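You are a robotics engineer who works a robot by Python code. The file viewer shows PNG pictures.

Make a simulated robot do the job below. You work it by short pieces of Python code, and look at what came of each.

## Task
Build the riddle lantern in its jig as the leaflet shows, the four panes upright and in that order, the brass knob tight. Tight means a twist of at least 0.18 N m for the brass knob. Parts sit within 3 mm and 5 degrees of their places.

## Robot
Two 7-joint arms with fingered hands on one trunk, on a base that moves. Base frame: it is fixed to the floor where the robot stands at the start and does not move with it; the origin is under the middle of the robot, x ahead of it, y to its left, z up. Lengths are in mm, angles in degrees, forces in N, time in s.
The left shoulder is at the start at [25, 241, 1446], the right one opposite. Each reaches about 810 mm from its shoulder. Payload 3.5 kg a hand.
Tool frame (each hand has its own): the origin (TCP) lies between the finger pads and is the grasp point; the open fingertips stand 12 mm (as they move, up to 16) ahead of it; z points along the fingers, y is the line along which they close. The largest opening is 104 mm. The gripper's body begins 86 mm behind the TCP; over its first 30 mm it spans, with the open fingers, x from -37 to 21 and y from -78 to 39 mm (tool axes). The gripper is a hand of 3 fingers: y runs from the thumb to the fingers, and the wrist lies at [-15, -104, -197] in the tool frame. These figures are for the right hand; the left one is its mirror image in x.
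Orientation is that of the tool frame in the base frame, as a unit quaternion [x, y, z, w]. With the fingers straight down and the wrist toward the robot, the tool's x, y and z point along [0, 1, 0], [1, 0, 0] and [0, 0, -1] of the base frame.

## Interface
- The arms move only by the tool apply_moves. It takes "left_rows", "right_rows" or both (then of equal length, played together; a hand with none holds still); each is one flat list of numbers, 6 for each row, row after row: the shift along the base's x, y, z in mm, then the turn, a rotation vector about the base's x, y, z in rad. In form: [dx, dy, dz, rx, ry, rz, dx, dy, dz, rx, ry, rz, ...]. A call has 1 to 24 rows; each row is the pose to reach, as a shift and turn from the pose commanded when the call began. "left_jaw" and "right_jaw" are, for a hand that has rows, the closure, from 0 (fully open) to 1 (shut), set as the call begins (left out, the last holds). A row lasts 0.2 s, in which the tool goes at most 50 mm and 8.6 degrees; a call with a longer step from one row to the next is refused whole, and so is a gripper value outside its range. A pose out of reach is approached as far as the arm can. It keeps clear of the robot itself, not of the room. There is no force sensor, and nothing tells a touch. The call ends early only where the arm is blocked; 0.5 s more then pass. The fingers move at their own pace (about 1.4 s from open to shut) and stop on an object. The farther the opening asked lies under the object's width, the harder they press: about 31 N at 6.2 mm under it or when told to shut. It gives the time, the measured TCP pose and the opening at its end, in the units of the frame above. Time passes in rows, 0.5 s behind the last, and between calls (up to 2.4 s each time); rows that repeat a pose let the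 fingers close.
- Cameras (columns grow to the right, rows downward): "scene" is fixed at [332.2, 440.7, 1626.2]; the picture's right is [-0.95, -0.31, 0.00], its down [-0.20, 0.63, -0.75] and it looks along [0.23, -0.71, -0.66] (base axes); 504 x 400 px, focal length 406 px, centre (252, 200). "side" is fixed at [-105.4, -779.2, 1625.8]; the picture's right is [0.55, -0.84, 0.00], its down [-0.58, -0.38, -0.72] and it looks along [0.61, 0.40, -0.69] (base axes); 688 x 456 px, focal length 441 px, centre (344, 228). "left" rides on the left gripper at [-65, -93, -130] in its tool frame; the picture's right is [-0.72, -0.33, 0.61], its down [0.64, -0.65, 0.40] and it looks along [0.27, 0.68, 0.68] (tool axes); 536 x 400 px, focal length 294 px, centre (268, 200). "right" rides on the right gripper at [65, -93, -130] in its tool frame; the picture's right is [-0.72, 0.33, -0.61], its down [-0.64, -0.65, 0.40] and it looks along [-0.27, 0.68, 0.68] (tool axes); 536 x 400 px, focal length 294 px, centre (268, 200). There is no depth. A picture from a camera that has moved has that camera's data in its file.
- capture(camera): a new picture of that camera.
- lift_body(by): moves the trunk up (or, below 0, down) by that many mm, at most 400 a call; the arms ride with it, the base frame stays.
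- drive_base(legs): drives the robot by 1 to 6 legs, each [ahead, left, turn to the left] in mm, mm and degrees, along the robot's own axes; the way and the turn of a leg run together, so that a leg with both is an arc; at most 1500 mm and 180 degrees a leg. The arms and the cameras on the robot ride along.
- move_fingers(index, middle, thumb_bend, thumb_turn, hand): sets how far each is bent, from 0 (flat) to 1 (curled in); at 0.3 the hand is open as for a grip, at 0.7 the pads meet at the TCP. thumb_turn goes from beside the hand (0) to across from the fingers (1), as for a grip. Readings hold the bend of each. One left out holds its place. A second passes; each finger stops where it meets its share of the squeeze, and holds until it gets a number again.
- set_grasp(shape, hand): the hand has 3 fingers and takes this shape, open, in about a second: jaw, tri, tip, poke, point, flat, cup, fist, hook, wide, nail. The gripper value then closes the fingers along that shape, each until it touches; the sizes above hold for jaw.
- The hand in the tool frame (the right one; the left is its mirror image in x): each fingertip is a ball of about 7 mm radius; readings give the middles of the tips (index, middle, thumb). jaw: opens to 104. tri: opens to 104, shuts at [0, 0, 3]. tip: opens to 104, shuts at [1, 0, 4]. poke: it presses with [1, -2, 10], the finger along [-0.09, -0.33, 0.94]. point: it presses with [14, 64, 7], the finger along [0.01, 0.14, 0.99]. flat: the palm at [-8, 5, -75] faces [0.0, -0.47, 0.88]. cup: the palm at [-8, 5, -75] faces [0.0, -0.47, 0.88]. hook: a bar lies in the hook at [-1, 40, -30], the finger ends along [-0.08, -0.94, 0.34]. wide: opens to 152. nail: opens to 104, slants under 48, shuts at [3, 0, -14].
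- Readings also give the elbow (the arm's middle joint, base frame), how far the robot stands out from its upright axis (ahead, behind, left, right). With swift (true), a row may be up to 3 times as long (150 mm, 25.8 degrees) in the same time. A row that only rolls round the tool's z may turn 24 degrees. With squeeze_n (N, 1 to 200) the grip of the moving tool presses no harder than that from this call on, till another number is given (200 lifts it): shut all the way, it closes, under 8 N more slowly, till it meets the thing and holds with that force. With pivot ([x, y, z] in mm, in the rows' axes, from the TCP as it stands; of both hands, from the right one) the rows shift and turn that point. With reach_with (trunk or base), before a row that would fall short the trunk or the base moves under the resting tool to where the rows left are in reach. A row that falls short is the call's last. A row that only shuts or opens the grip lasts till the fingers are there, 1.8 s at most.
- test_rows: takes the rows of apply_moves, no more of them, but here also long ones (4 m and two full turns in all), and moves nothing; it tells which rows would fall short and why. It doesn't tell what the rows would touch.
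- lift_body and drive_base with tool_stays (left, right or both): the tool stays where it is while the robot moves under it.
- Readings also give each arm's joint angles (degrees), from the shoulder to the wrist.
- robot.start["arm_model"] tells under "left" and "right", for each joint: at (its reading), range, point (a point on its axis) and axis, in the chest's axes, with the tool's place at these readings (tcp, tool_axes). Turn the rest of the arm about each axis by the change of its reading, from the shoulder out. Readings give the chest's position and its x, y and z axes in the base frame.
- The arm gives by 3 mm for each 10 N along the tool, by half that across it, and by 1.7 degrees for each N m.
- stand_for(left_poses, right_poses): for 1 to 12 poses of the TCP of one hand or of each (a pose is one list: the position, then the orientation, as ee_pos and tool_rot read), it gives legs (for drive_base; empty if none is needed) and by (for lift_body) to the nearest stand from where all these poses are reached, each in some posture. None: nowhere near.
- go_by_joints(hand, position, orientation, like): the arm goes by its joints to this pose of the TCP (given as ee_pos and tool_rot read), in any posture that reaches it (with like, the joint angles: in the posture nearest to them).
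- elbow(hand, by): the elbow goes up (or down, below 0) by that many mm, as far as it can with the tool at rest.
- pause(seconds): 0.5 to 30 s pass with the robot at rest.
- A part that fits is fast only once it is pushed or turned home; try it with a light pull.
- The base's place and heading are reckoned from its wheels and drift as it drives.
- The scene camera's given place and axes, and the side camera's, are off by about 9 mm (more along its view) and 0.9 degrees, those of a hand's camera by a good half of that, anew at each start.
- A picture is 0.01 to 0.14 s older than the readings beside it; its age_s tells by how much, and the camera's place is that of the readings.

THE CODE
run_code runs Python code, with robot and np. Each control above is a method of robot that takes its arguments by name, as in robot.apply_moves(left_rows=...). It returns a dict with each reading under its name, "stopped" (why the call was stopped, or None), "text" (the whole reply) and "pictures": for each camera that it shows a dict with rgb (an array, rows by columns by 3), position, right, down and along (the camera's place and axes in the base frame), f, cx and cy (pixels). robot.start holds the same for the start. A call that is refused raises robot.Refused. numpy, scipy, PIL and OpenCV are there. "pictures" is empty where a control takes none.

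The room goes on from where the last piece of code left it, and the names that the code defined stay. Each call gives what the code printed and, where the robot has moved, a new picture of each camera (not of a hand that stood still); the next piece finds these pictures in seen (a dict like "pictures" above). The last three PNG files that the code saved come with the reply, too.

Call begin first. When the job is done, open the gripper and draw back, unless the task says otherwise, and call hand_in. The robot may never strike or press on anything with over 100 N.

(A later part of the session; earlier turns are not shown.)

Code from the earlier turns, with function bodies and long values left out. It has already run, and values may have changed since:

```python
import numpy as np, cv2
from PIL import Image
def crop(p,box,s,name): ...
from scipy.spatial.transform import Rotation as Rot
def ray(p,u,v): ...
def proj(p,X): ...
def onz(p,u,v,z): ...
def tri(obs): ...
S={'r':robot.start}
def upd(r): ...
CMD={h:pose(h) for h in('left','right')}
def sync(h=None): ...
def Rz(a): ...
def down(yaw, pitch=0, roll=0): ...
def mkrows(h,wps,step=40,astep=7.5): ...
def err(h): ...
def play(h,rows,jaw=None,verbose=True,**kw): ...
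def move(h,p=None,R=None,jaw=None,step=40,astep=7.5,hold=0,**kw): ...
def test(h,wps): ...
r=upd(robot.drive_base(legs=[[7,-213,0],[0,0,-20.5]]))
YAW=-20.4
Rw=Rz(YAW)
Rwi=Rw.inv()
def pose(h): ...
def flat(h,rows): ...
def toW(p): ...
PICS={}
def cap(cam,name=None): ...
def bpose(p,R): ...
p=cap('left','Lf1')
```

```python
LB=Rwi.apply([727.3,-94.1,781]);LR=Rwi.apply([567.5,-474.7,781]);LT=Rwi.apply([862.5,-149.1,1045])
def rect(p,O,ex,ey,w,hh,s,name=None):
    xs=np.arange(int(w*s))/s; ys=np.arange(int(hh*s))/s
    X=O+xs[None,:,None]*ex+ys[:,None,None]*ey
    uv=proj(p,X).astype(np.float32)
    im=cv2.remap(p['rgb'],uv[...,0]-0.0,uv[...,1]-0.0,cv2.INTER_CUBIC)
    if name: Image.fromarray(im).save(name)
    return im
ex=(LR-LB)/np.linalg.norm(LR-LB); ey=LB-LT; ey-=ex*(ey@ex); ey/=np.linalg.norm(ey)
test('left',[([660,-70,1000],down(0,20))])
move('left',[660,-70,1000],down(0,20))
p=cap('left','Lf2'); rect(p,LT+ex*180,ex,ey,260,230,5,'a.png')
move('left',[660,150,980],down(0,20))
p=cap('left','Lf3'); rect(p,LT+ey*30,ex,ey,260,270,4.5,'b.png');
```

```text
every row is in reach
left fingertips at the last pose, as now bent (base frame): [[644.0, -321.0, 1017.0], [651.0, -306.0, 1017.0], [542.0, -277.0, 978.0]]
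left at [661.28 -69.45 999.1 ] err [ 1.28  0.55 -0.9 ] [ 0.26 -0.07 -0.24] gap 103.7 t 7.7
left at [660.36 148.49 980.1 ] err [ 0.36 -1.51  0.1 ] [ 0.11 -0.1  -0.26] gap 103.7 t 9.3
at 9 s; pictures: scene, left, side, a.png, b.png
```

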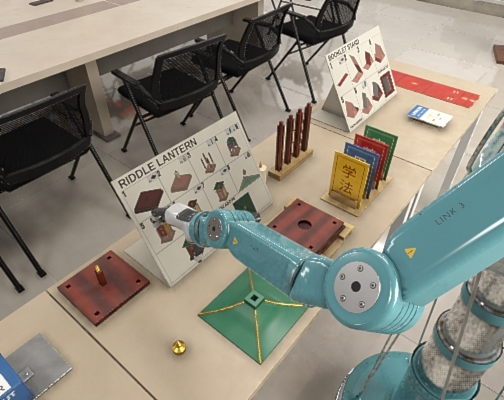

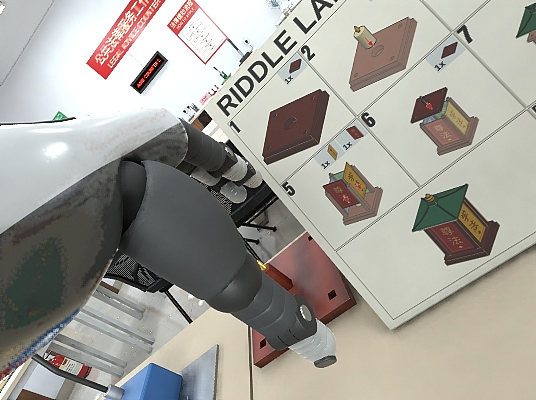

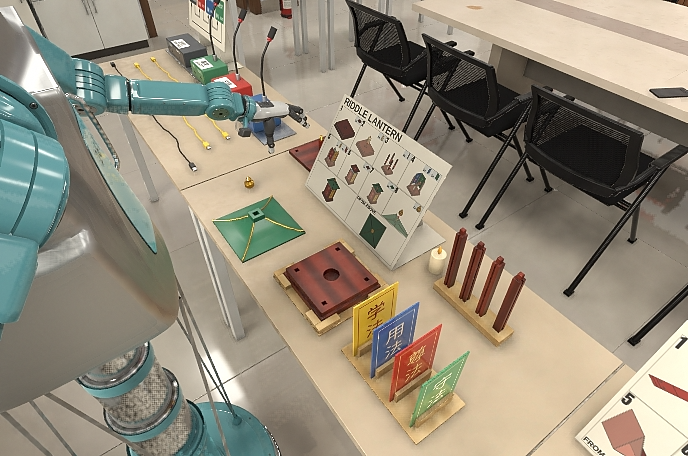

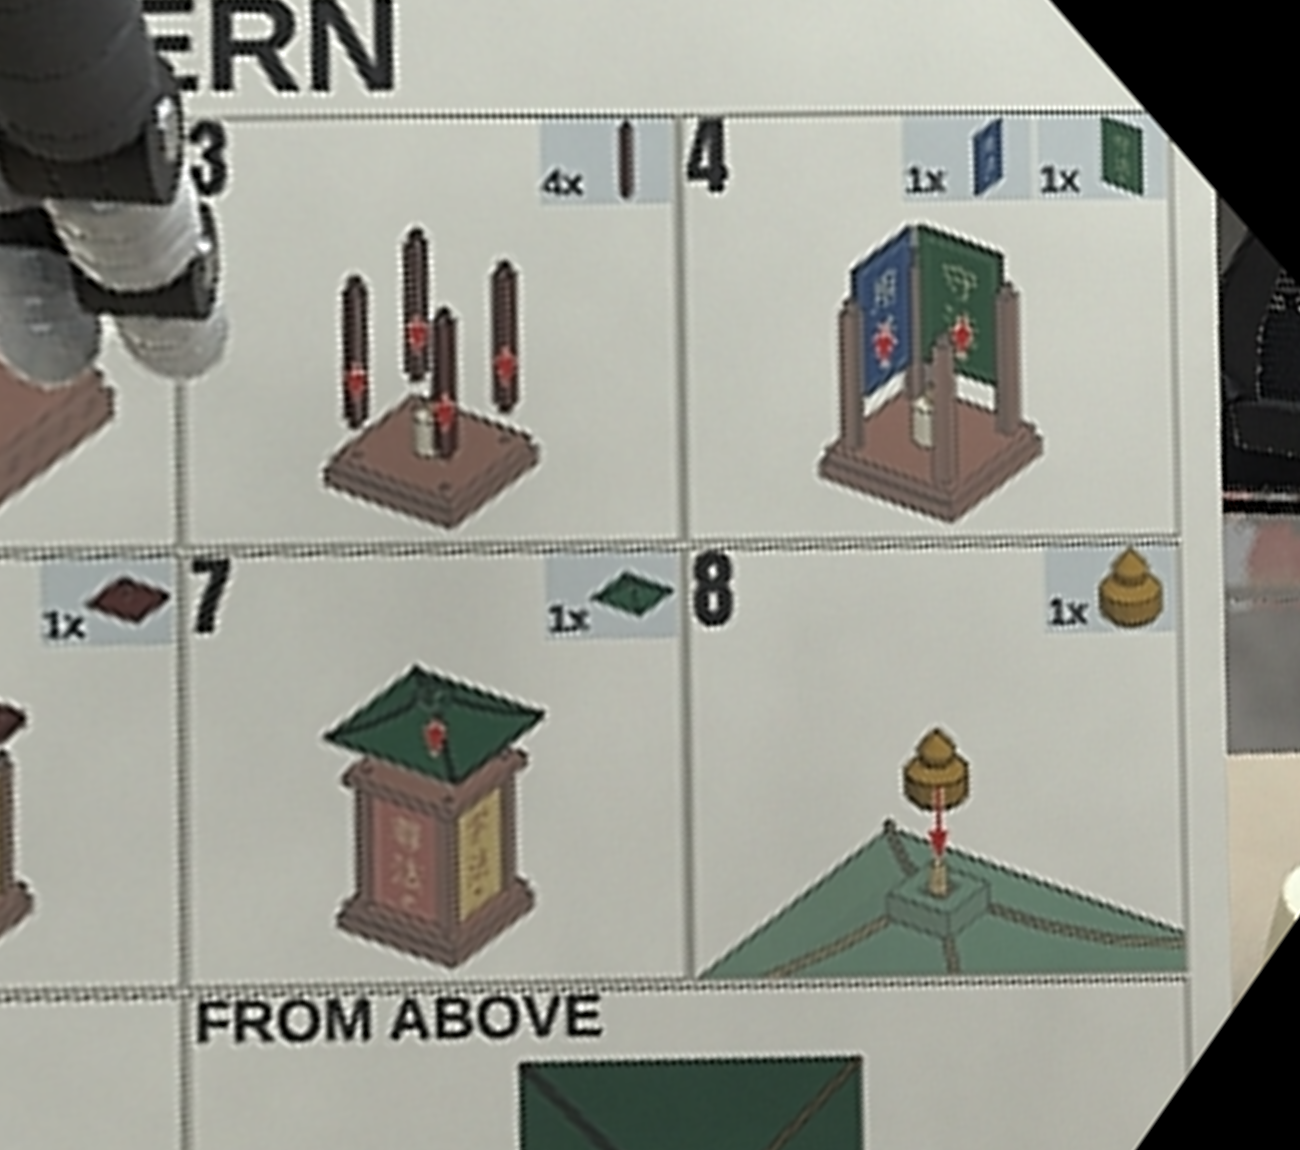

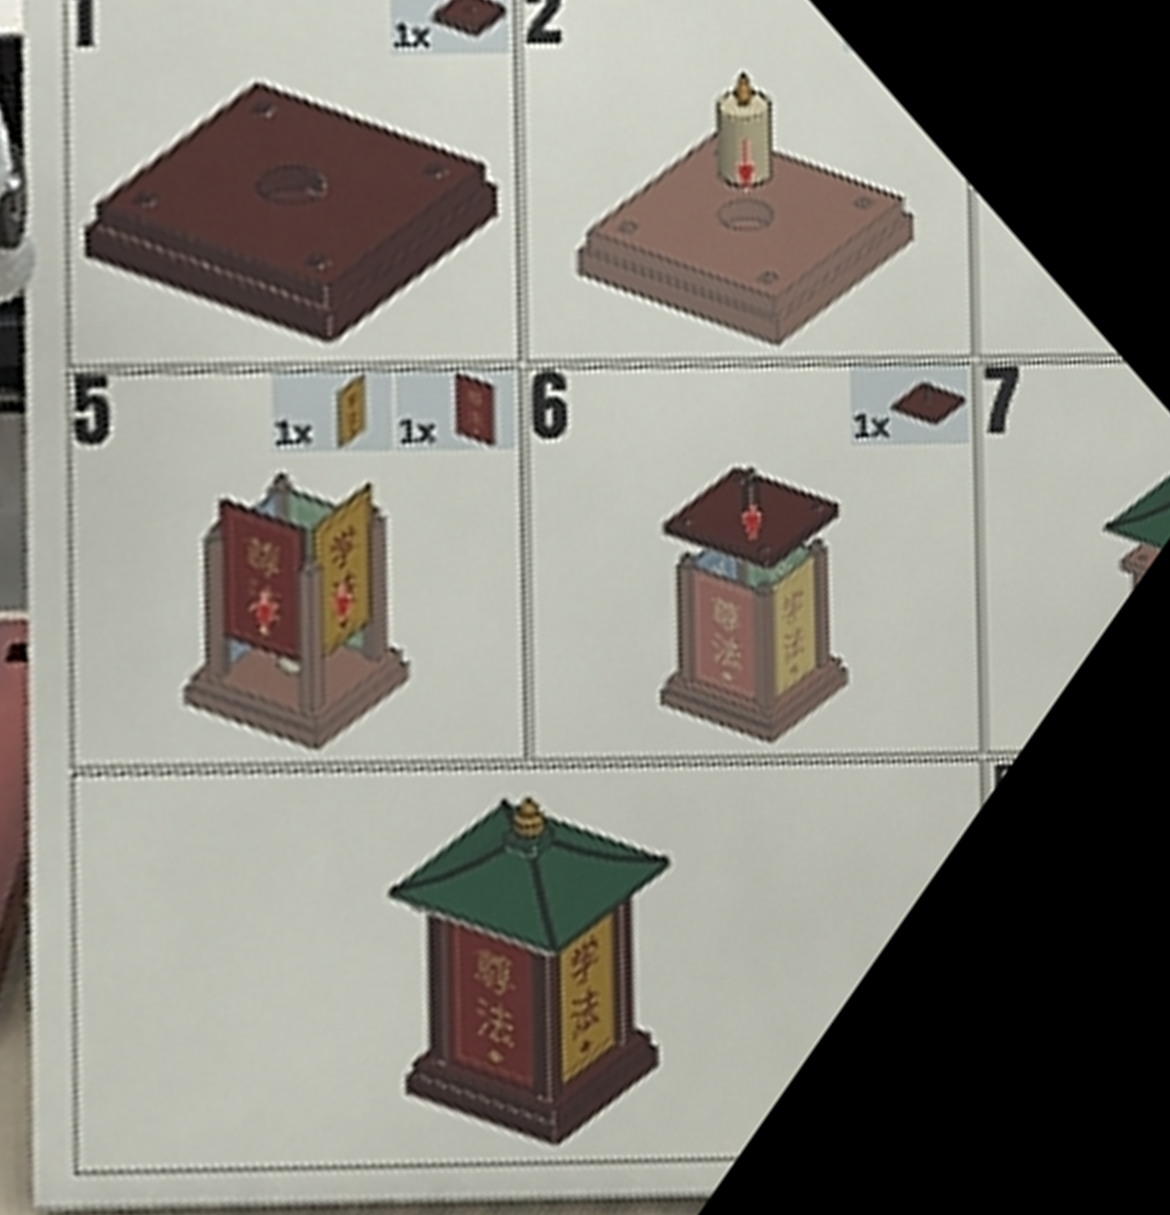

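```python
move('left',[520,150,1080],down(0))
move('right',[430,-560,1130],down(0))
r=upd(robot.lift_body(by=-80)); sync(); print(r['text'])
test('right',[([700,-500,1060],down(0)),([780,-430,1030],down(0)),([780,-430,930],down(0)),([790,-318,815],down(0))])
```

```text
left at [ 520.64  147.21 1082.4 ] err [ 0.64 -2.79  2.4 ] [ 0.19 -0.13  0.2 ] gap 103.7 t 10.8
right at [ 427.74 -559.17 1131.5 ] err [-2.26  0.83  1.5 ] [-0.09  0.07 -0.22] gap 103.7 t 13.0
clock: 14.5
left_ee_pos: [539.9, -41.9, 1000.6]
left_tool_rot: [0.82, 0.572, 0.001, 0.0]
left_finger_gap: 103.7
left_shape: jaw
left_bend: [0.3, 0.3, 0.3, 0.97]
left_fingertips: [[-6.1, 58.5, 3.2], [11.2, 59.0, 4.0], [0.6, -59.6, 1.5]]
left_joint angles: [10.6, 58.4, -22.9, 113.8, 34.9, -61.2, 37.4]
left_elbow: [254.4, 216.2, 1201.5]
right_ee_pos: [207.6, -674.8, 1051.7]
right_tool_rot: [0.822, 0.569, 0.001, 0.001]
right_finger_gap: 103.7
right_shape: jaw
right_bend: [0.3, 0.3, 0.3, 0.97]
right_fingertips: [[6.4, 57.9, 3.0], [-10.7, 59.8, 3.6], [-0.5, -59.2, 1.4]]
right_joint angles: [-14.9, 41.1, 16.3, 134.8, 37.3, -80.7, 18.4]
right_elbow: [-156.4, -630.9, 1146.1]
trunk travel left (down, up): [-460.0, 294.0]
robot x, y, heading: [3.4, -217.9, -20.5]
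stands out: [514.0, 240.0, 569.0, 519.0]
chest position: [18.3, -220.3, 1365.2]
chest axes: [[0.9361, -0.3501, -0.035], [0.3503, 0.9366, 0.0], [0.0328, -0.0123, 0.9994]]
right hand would fall short: row 3, 4 (row 3: the arm is stretched; short by 83.0 mm and 0.0 degrees; the last pose is in reach with the trunk moved by -250.0 mm; with reach_with the robot looks for a place from which the rows are in reach)
right fingertips at the last pose, as now bent (base frame): [[687.0, -588.0, 811.0], [682.0, -605.0, 810.0], [575.0, -554.0, 812.0]]
at 14 s; pictures: scene, right, left, side
```

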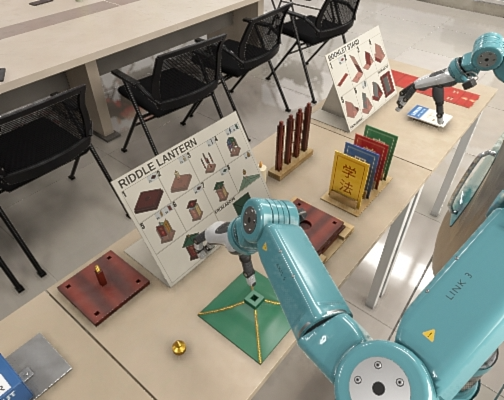

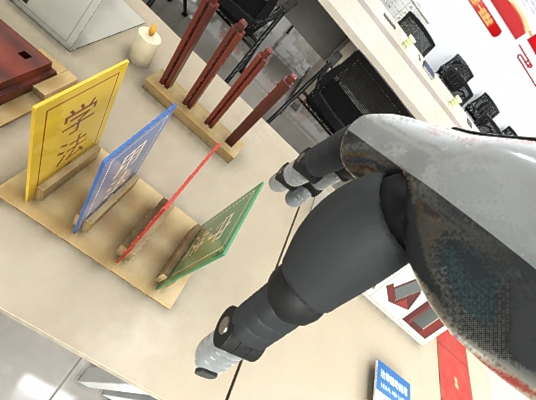

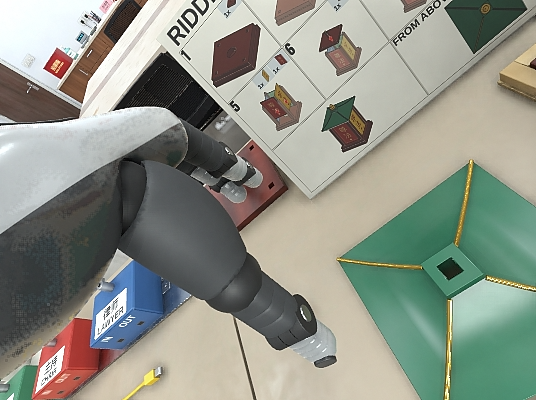

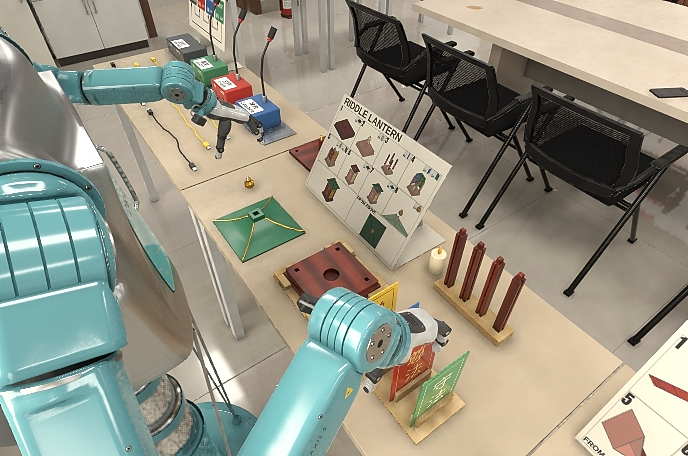

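```python
views=[([430,-500,1090],down(0)),([480,-380,1080],down(15)),([560,-300,1060],down(30,-10)),([600,-260,1040],down(0,-15,0)),
([560,-200,1050],down(20,0,-15)),([520,-330,1060],down(45,5,10)),([640,-450,1070],down(10,0,0)),([700,-540,1050],down(20,10,0)),([680,-620,1050],down(45,0,0)),([700,-420,1070],down(-15,0,10))]
test('right',views)
```

```text
every row is in reach
right fingertips at the last pose, as now bent (base frame): [[561.0, -666.0, 1067.0], [553.0, -680.0, 1063.0], [462.0, -604.0, 1067.0]]
at 14 s; pictures: scene, side
```

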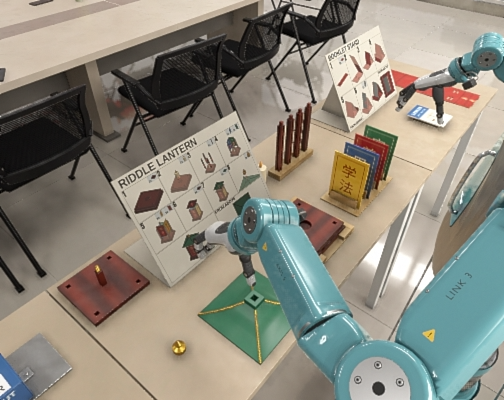

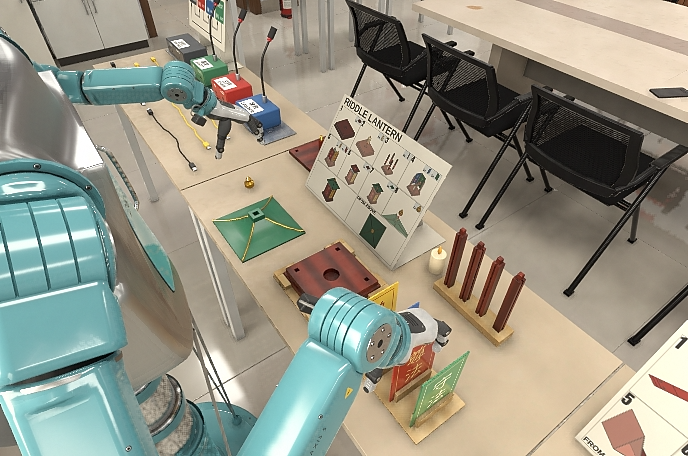

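```python
def still(cam,name=None):
    upd(robot.pause(seconds=0.5)); return cap(cam,name)
still('right','Rc_0')
for i,(p,R) in enumerate(views):
    r=move('right',p,R)
    if r.get('stopped'): break
    still('right','Rc_%d'%(i+1))
def sheet(names,name,cols=3):
    ims=[PICS[n]['rgb'] for n in names]
    while len(ims)%cols: ims.append(np.zeros_like(ims[0]))
    Image.fromarray(np.vstack([np.hstack(ims[i:i+cols]) for i in range(0,len(ims),cols)])).save(name)
sheet(['Rc_%d'%i for i in range(1,7)],'a.png');sheet(['Rc_%d'%i for i in range(7,11)],'b.png',2)
```

```text
right at [ 428.81 -500.95 1089.5 ] err [-1.19 -0.95 -0.5 ] [0.1  0.35 0.36] gap 103.7 t 16.1
right at [ 479.84 -380.83 1081.3 ] err [-0.16 -0.83  1.3 ] [-0.2   0.36 -0.03] gap 103.7 t 17.7
right at [ 561.68 -300.24 1060.6 ] err [ 1.68 -0.24  0.6 ] [-0.49  0.42  0.44] gap 103.7 t 19.3
right at [ 598.6  -260.37 1040.3 ] err [-1.4  -0.37  0.3 ] [-0.19  0.14  0.47] gap 103.7 t 21.3
right at [ 560.42 -199.89 1051.5 ] err [0.42 0.11 1.5 ] [0.04 0.48 0.02] gap 103.7 t 23.3
right at [ 519.99 -331.01 1061.4 ] err [-0.01 -1.01  1.4 ] [-0.05  0.01  0.33] gap 103.7 t 25.3
right at [ 641.23 -450.44 1070.7 ] err [ 1.23 -0.44  0.7 ] [0.16 0.04 0.26] gap 103.7 t 27.3
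right at [ 700.93 -540.69 1050.1 ] err [ 0.93 -0.69  0.1 ] [-0.02  0.1   0.16] gap 103.7 t 28.9
right at [ 678.35 -618.54 1050.1 ] err [-1.65  1.46  0.1 ] [ 0.   -0.    0.15] gap 103.7 t 30.9
right at [ 700.54 -420.59 1071.7 ] err [ 0.54 -0.59  1.7 ] [0.27 0.2  0.15] gap 103.7 t 33.7
at 34 s; pictures: scene, right, side, a.png, b.png
```

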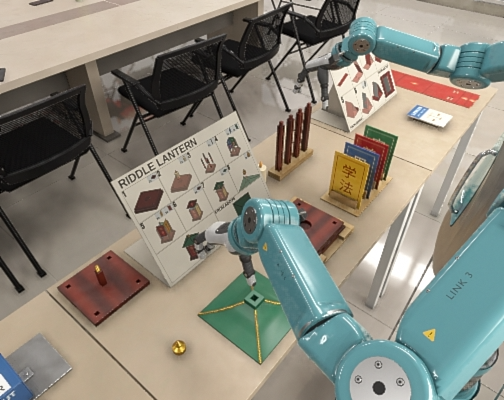

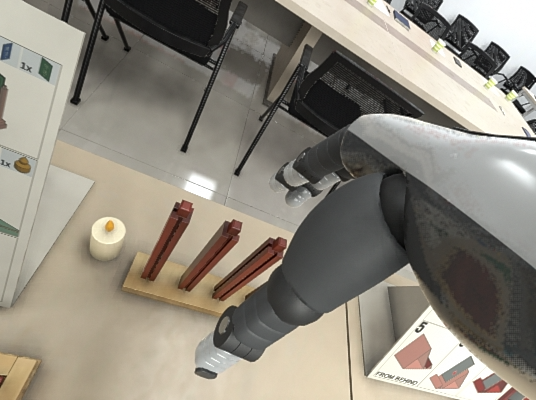

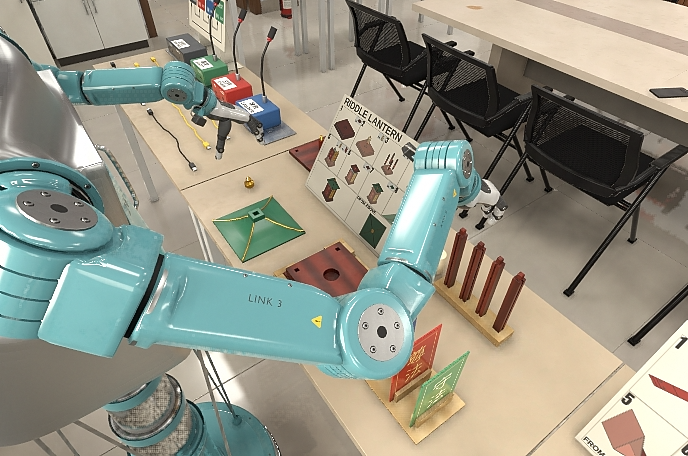

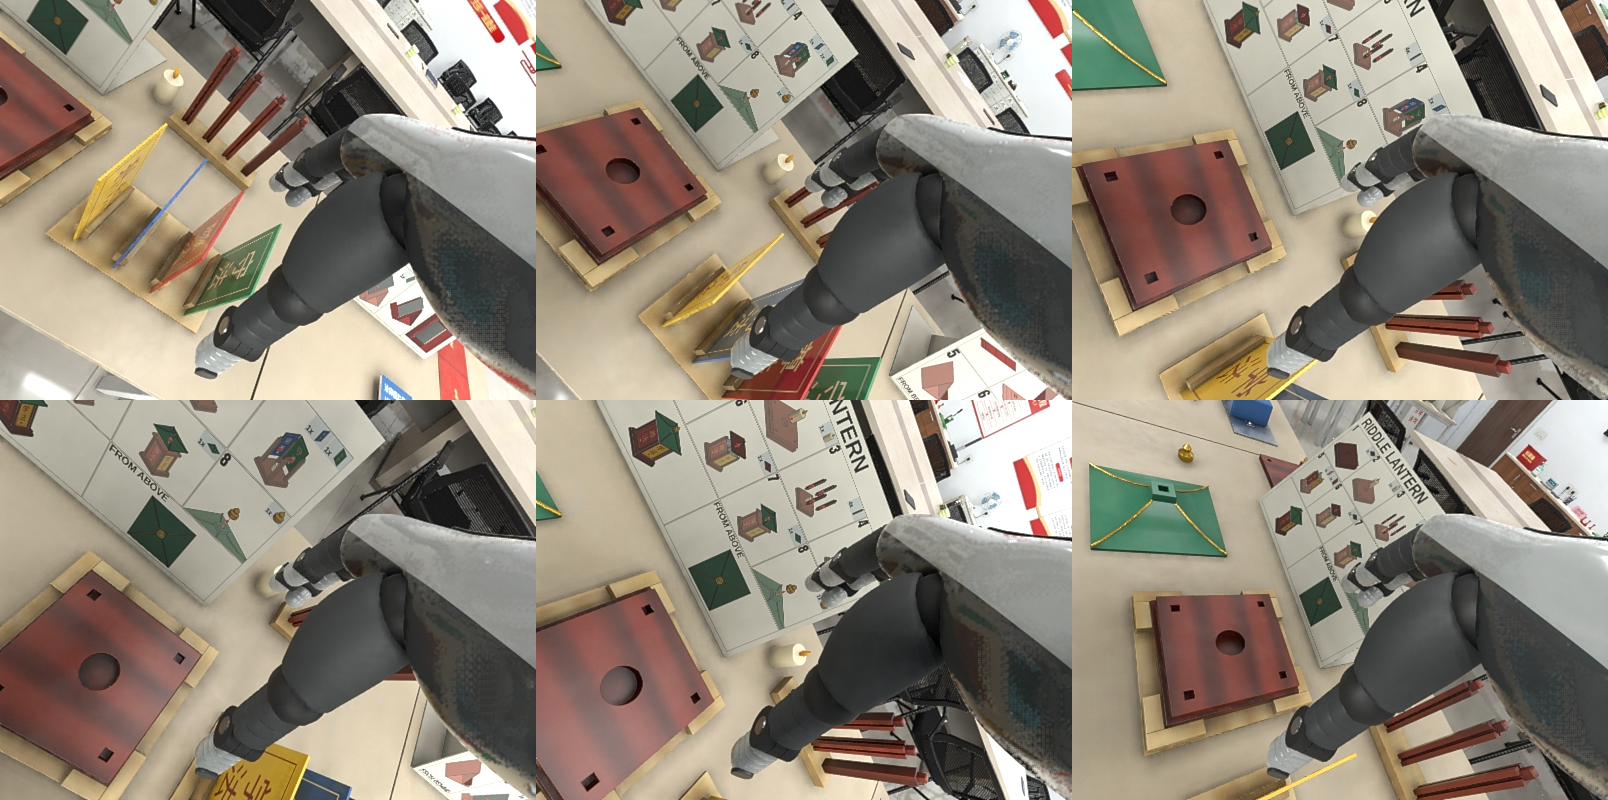

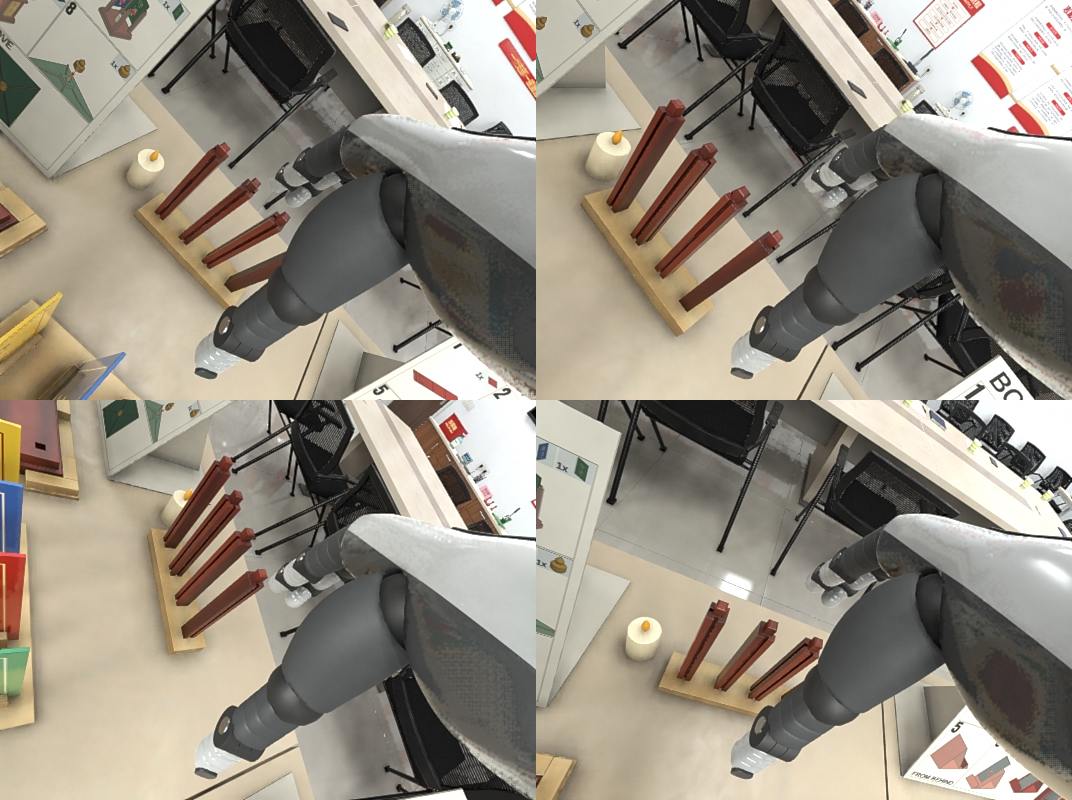

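```python
crop(PICS['Rc_8'],(40,90,260,340),5,'a.png')
crop(PICS['Rc_10'],(115,190,300,320),6,'b.png')
crop(PICS['Rc_9'],(140,45,280,260),6,'c.png')
move('right',[560,-560,1080],down(0))
viewsL=[([450,50,1090],down(0)),([480,-20,1080],down(-15)),([560,-80,1060],down(-30,-10)),([600,-120,1040],down(0,-15,0)),
([560,-180,1050],down(-20,0,15)),([520,-60,1060],down(-45,5,-10)),([540,-130,980],down(0,0,0)),([560,180,1000],down(-10,0,0)),([620,330,1000],down(0,0,0)),([700,380,1030],down(-10,0,0)),([560,250,1050],down(-30,0,0))]
test('left',viewsL)
```

```text
right at [ 561.32 -559.75 1079.  ] err [ 1.32  0.25 -1.  ] [0.07 0.09 0.2 ] gap 103.7 t 35.9
left hand would fall short: row 10, 11 (row 10: the arm is stretched; short by 43.0 mm and 4.0 degrees; another posture of the arm reaches the last pose; with reach_with the robot looks for a place from which the rows are in reach)
left fingertips at the last pose, as now bent (base frame): [[644.0, -9.0, 1046.0], [657.0, 1.0, 1045.0], [574.0, 85.0, 1048.0]]
at 36 s; pictures: scene, right, side, a.png, b.png, c.png
```

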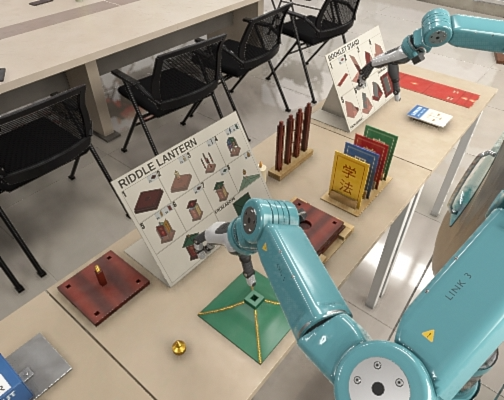

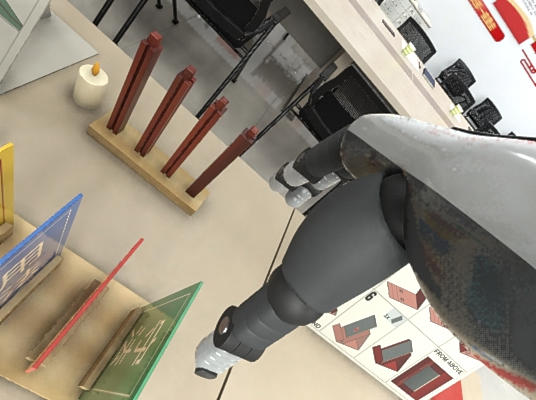

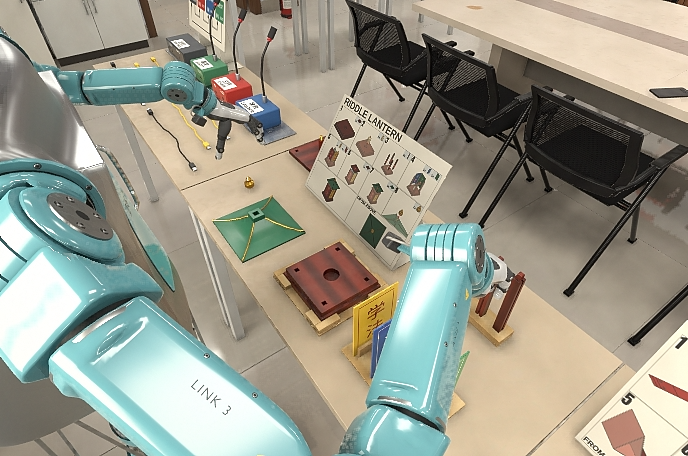

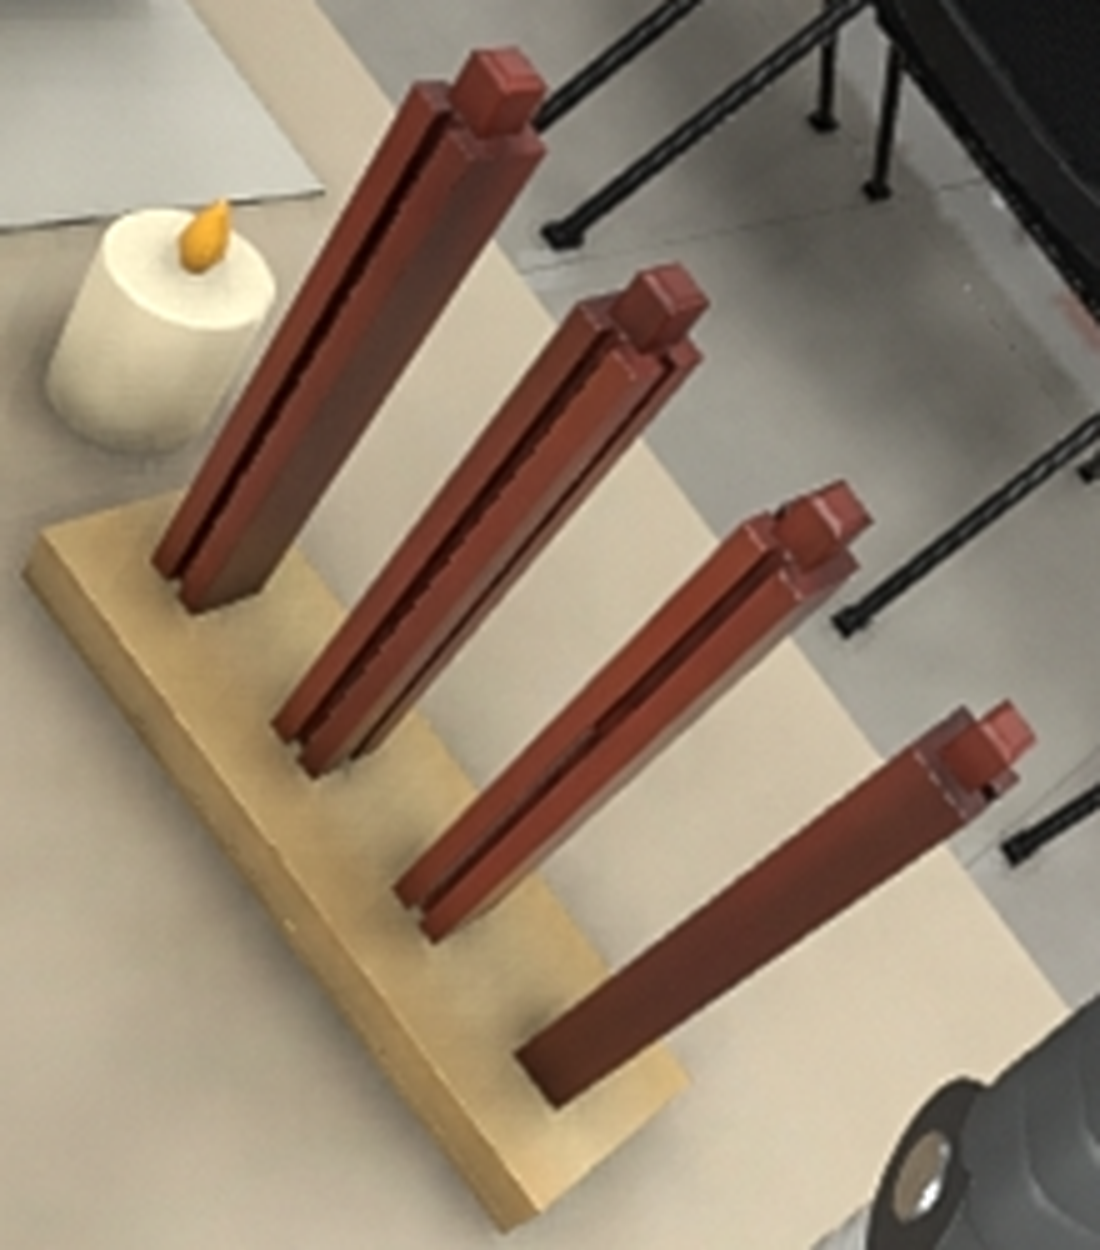

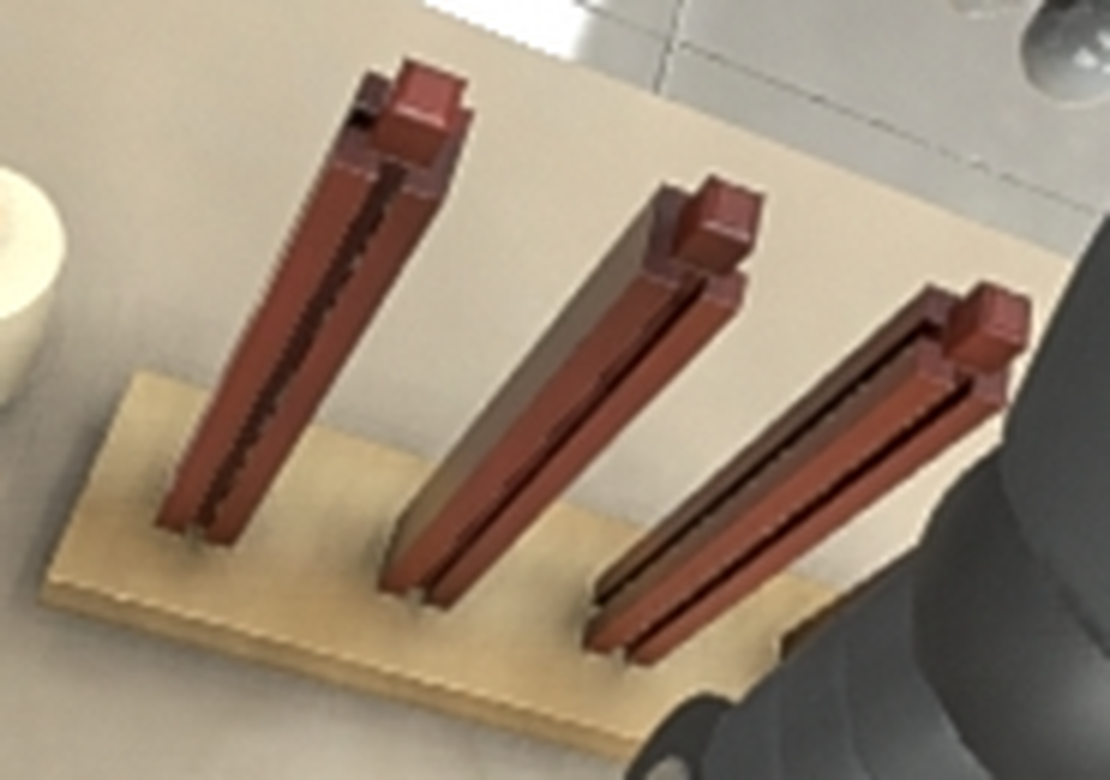

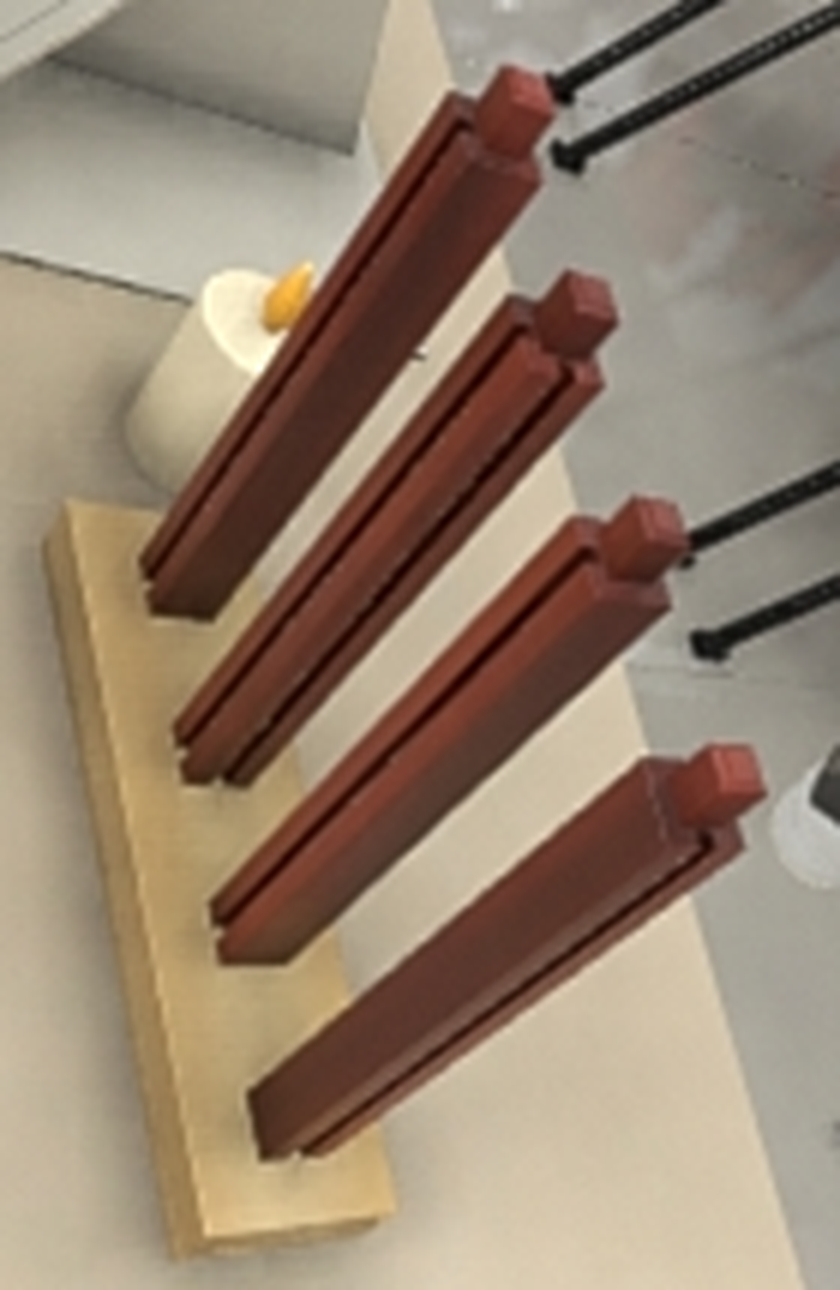

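```python
viewsL=viewsL[:9]+[([540,250,1050],down(-25,0,0))]
still('left','Lc_0')
for i,(p,R) in enumerate(viewsL):
    r=move('left',p,R)
    if r.get('stopped'): break
    still('left','Lc_%d'%(i+1))
sheet(['Lc_%d'%i for i in range(1,7)],'a.png');sheet(['Lc_%d'%i for i in range(7,11)],'b.png',2)
```

```text
left at [ 449.61   49.31 1090.6 ] err [-0.39 -0.69  0.6 ] [-0.07 -0.09 -0.38] gap 103.7 t 37.6
left at [ 478.5   -20.06 1079.8 ] err [-1.5  -0.06 -0.2 ] [ 0.07  0.25 -0.34] gap 103.7 t 39.0
left at [ 557.45  -77.13 1061.2 ] err [-2.55  2.87  1.2 ] [ 0.04  0.12 -0.18] gap 103.7 t 40.8
left at [ 598.81 -118.93 1039.3 ] err [-1.19  1.07 -0.7 ] [-0.26  0.14 -0.1 ] gap 103.7 t 42.7
left at [ 558.54 -179.04 1049.8 ] err [-1.46  0.96 -0.2 ] [-0.09 -0.17 -0.12] gap 103.7 t 44.7
left at [ 517.71  -60.64 1059.7 ] err [-2.29 -0.64 -0.3 ] [-0.08  0.08 -0.4 ] gap 103.7 t 46.7
left at [ 539.96 -128.23  978.3 ] err [-0.04  1.77 -1.7 ] [-0.04 -0.25 -0.12] gap 103.7 t 49.2
left at [ 560.59  179.78 1000.  ] err [ 0.59 -0.22 -0.  ] [-0.15 -0.18 -0.37] gap 103.7 t 51.7
left at [620.25 331.49 999.4 ] err [ 0.25  1.49 -0.6 ] [-0.35  0.1  -0.22] gap 103.7 t 53.7
left at [ 538.4   252.94 1048.8 ] err [-1.6   2.94 -1.2 ] [-0.32  0.01 -0.04] gap 103.7 t 55.7
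at 56 s; pictures: scene, left, side, a.png, b.png
```

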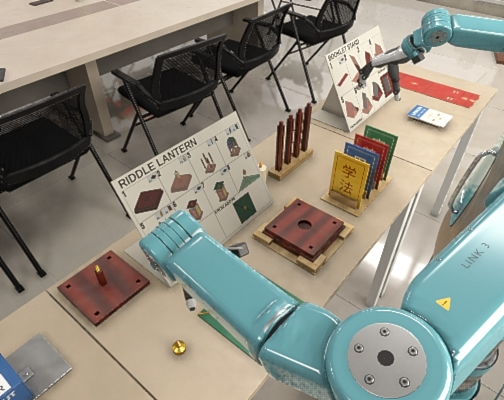

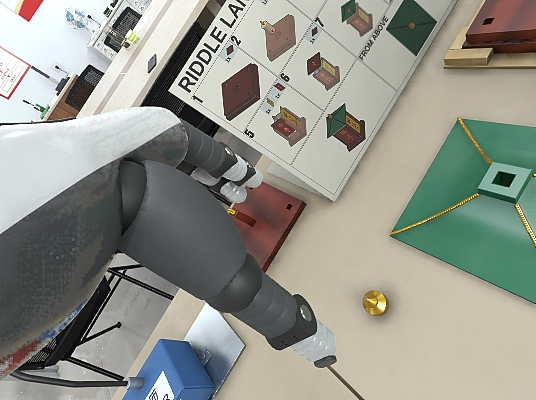

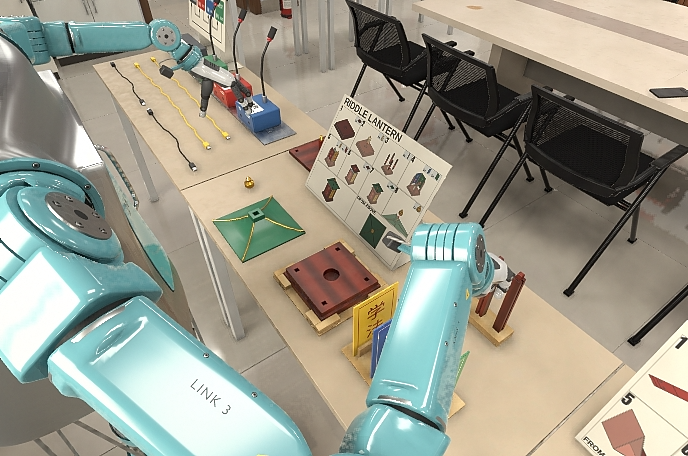

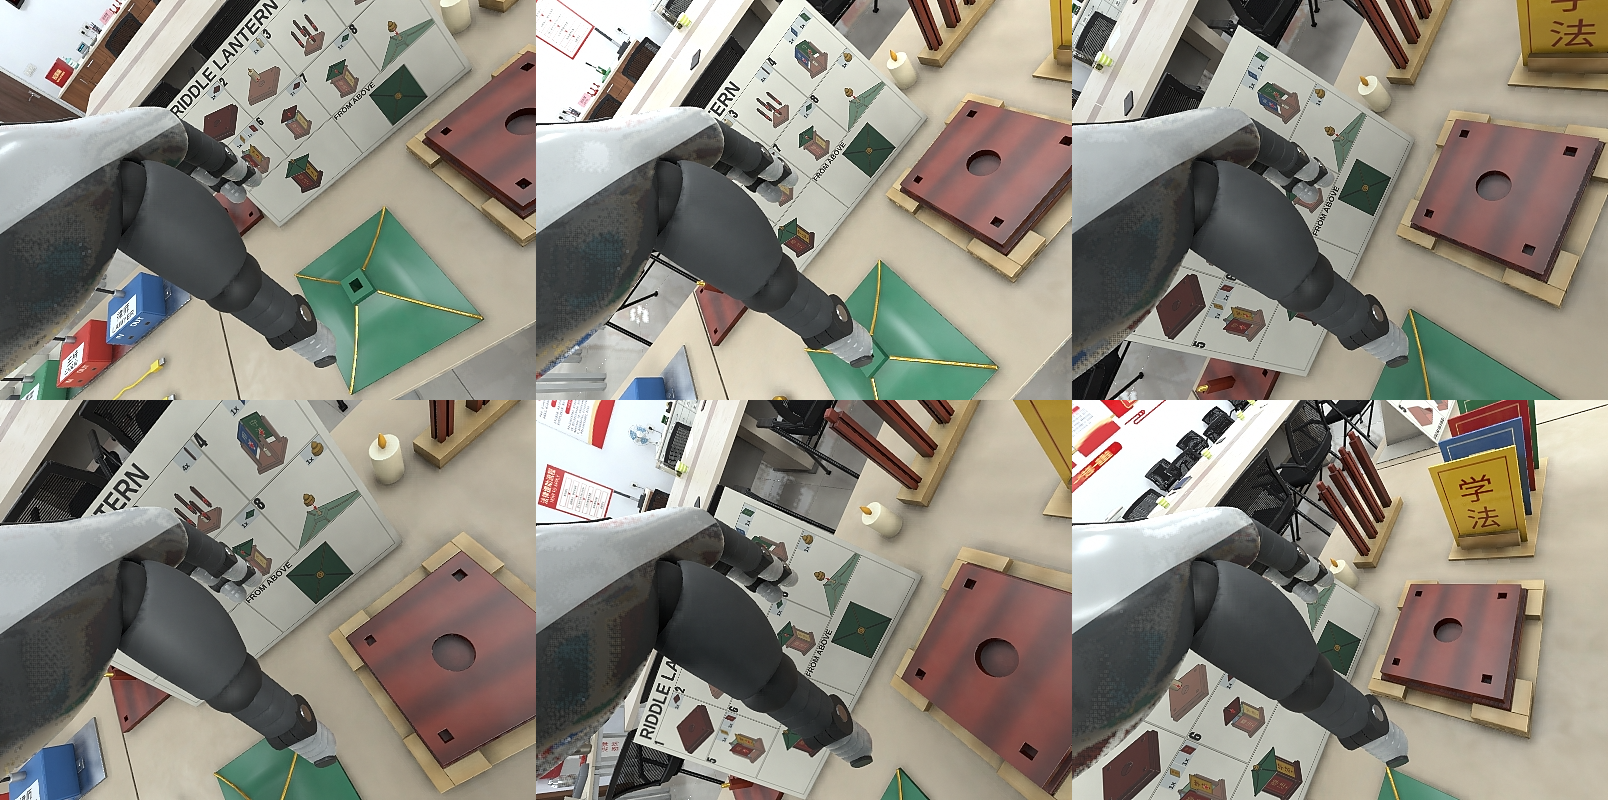

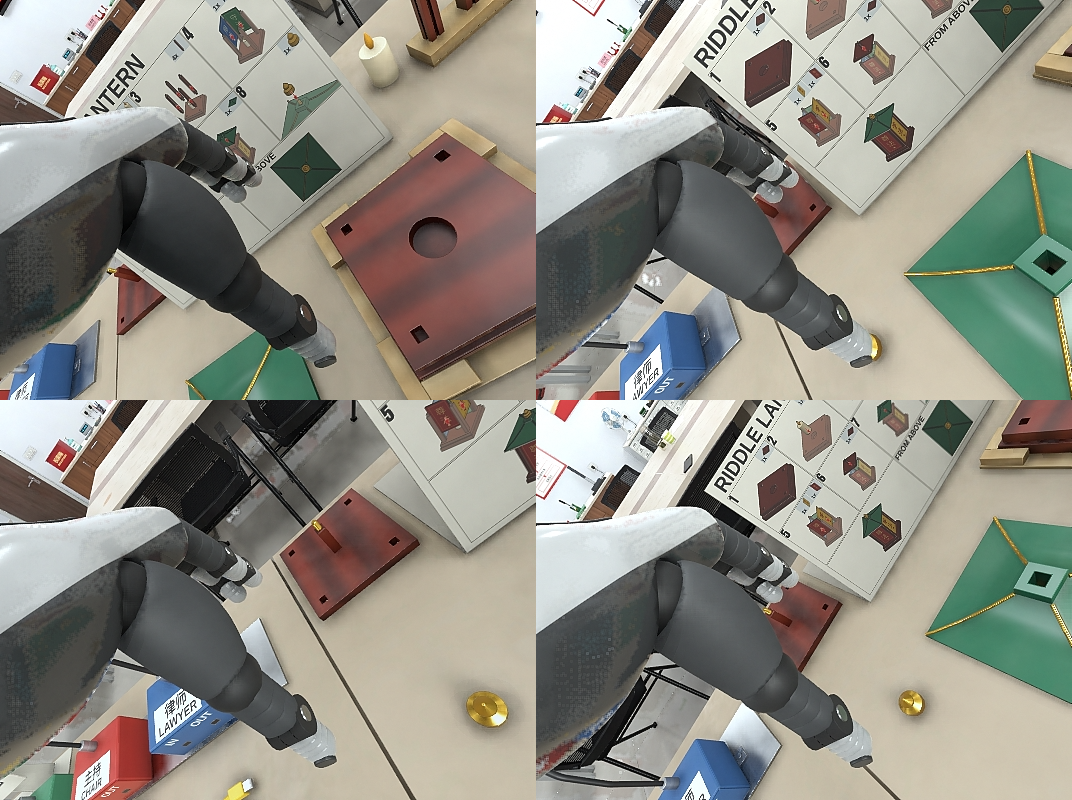

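```python
import itertools, time
from scipy.optimize import least_squares
from scipy.sparse import lil_matrix
def handmask(side):
    m=np.full((400,536),255,np.uint8)
    if side=='right':
        poly=[(536,130),(470,120),(360,106),(335,125),(262,175),(280,212),(290,215),(270,270),(185,360),(200,386),(270,355),(330,320),(400,275),(430,330),(480,400),(536,400)]
    else:
        poly=[(0,115),(70,112),(170,98),(195,120),(270,170),(255,205),(245,215),(270,270),(345,345),(335,375),(265,355),(200,310),(125,262),(90,320),(0,390)]
    cv2.fillPoly(m,[np.array(poly,np.int32)],0); return m
sift=cv2.SIFT_create(nfeatures=3000,contrastThreshold=0.02,enable_precise_upscale=True) if 'enable_precise_upscale' in (cv2.SIFT_create.__doc__ or '') else cv2.SIFT_create(nfeatures=3000,contrastThreshold=0.02)
print(cv2.__version__, 'enable_precise_upscale' in (cv2.SIFT_create.__doc__ or ''))
def feats(p,side):
    g=cv2.cvtColor(p['rgb'],cv2.COLOR_RGB2GRAY)
    g2=cv2.resize(g,None,fx=2,fy=2,interpolation=cv2.INTER_CUBIC)
    m=cv2.resize(handmask(side),None,fx=2,fy=2,interpolation=cv2.INTER_NEAREST) if side in('left','right') else None
    k,d=sift.detectAndCompute(g2,m)
    uv=(np.array([x.pt for x in k])+0.5)/2
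    d=np.sqrt(d/(d.sum(1,keepdims=True)+1e-6))
    return uv,d.astype(np.float32)
names=['Rc_%d'%i for i in range(11)]+['Lc_%d'%i for i in range(11)]+['Lf1','Lf2','Lf3','L0']
side={n:('right' if n[0]=='R' else 'left') for n in names}
F={n:feats(PICS[n],side[n]) for n in names}
def dirs(p,uv):
    d=p['along']+np.outer((uv[:,0]-p['cx'])/p['f'],p['right'])+np.outer((uv[:,1]-p['cy'])/p['f'],p['down'])
    return d/np.linalg.norm(d,axis=1,keepdims=True)
bf=cv2.BFMatcher()
par={}
def find(a):
    while par.setdefault(a,a)!=a:
        par[a]=par[par[a]];a=par[a]
    return a
t=time.time();nm=0
for a,b in itertools.combinations(names,2):
    m=bf.knnMatch(F[a][1],F[b][1],k=2)
    m=np.array([(x.queryIdx,x.trainIdx) for x,y in m if x.distance<0.75*y.distance])
    if len(m)<8: continue
    da=dirs(PICS[a],F[a][0][m[:,0]]);db=dirs(PICS[b],F[b][0][m[:,1]])
    bl=PICS[b]['position']-PICS[a]['position'];bl/=np.linalg.norm(bl)
    n=np.cross(bl,da);n/=np.linalg.norm(n,axis=1,keepdims=True)
    ok=np.abs((n*db).sum(1))<0.04
    for i,j in m[ok]:
        par[find((a,i))]=find((b,j));nm+=1
tr={}
for k in list(par): tr.setdefault(find(k),[]).append(k)
tracks=[]
for v in tr.values():
    if len(v)<3 or len(set(n for n,_ in v))<len(v): continue
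    obs=[(PICS[n],*F[n][0][i]) for n,i in v]
    try: X,e=tri(obs)
    except: continue
    if np.abs(e).max()<12 and all((X-PICS[n]['position'])@PICS[n]['along']>80 for n,_ in v) and np.linalg.norm(X)<8000:
        tracks.append((X,[(n,F[n][0][i]) for n,i in v]))
print(nm,len(tracks),sum(len(t[1]) for t in tracks),time.time()-t, sum(t[0][0]<900 for t in tracks))
```

```text
4.12.0 True
17421 1218 5243 43.31524467468262 840
at 56 s; pictures: none, as the robot has not moved
```

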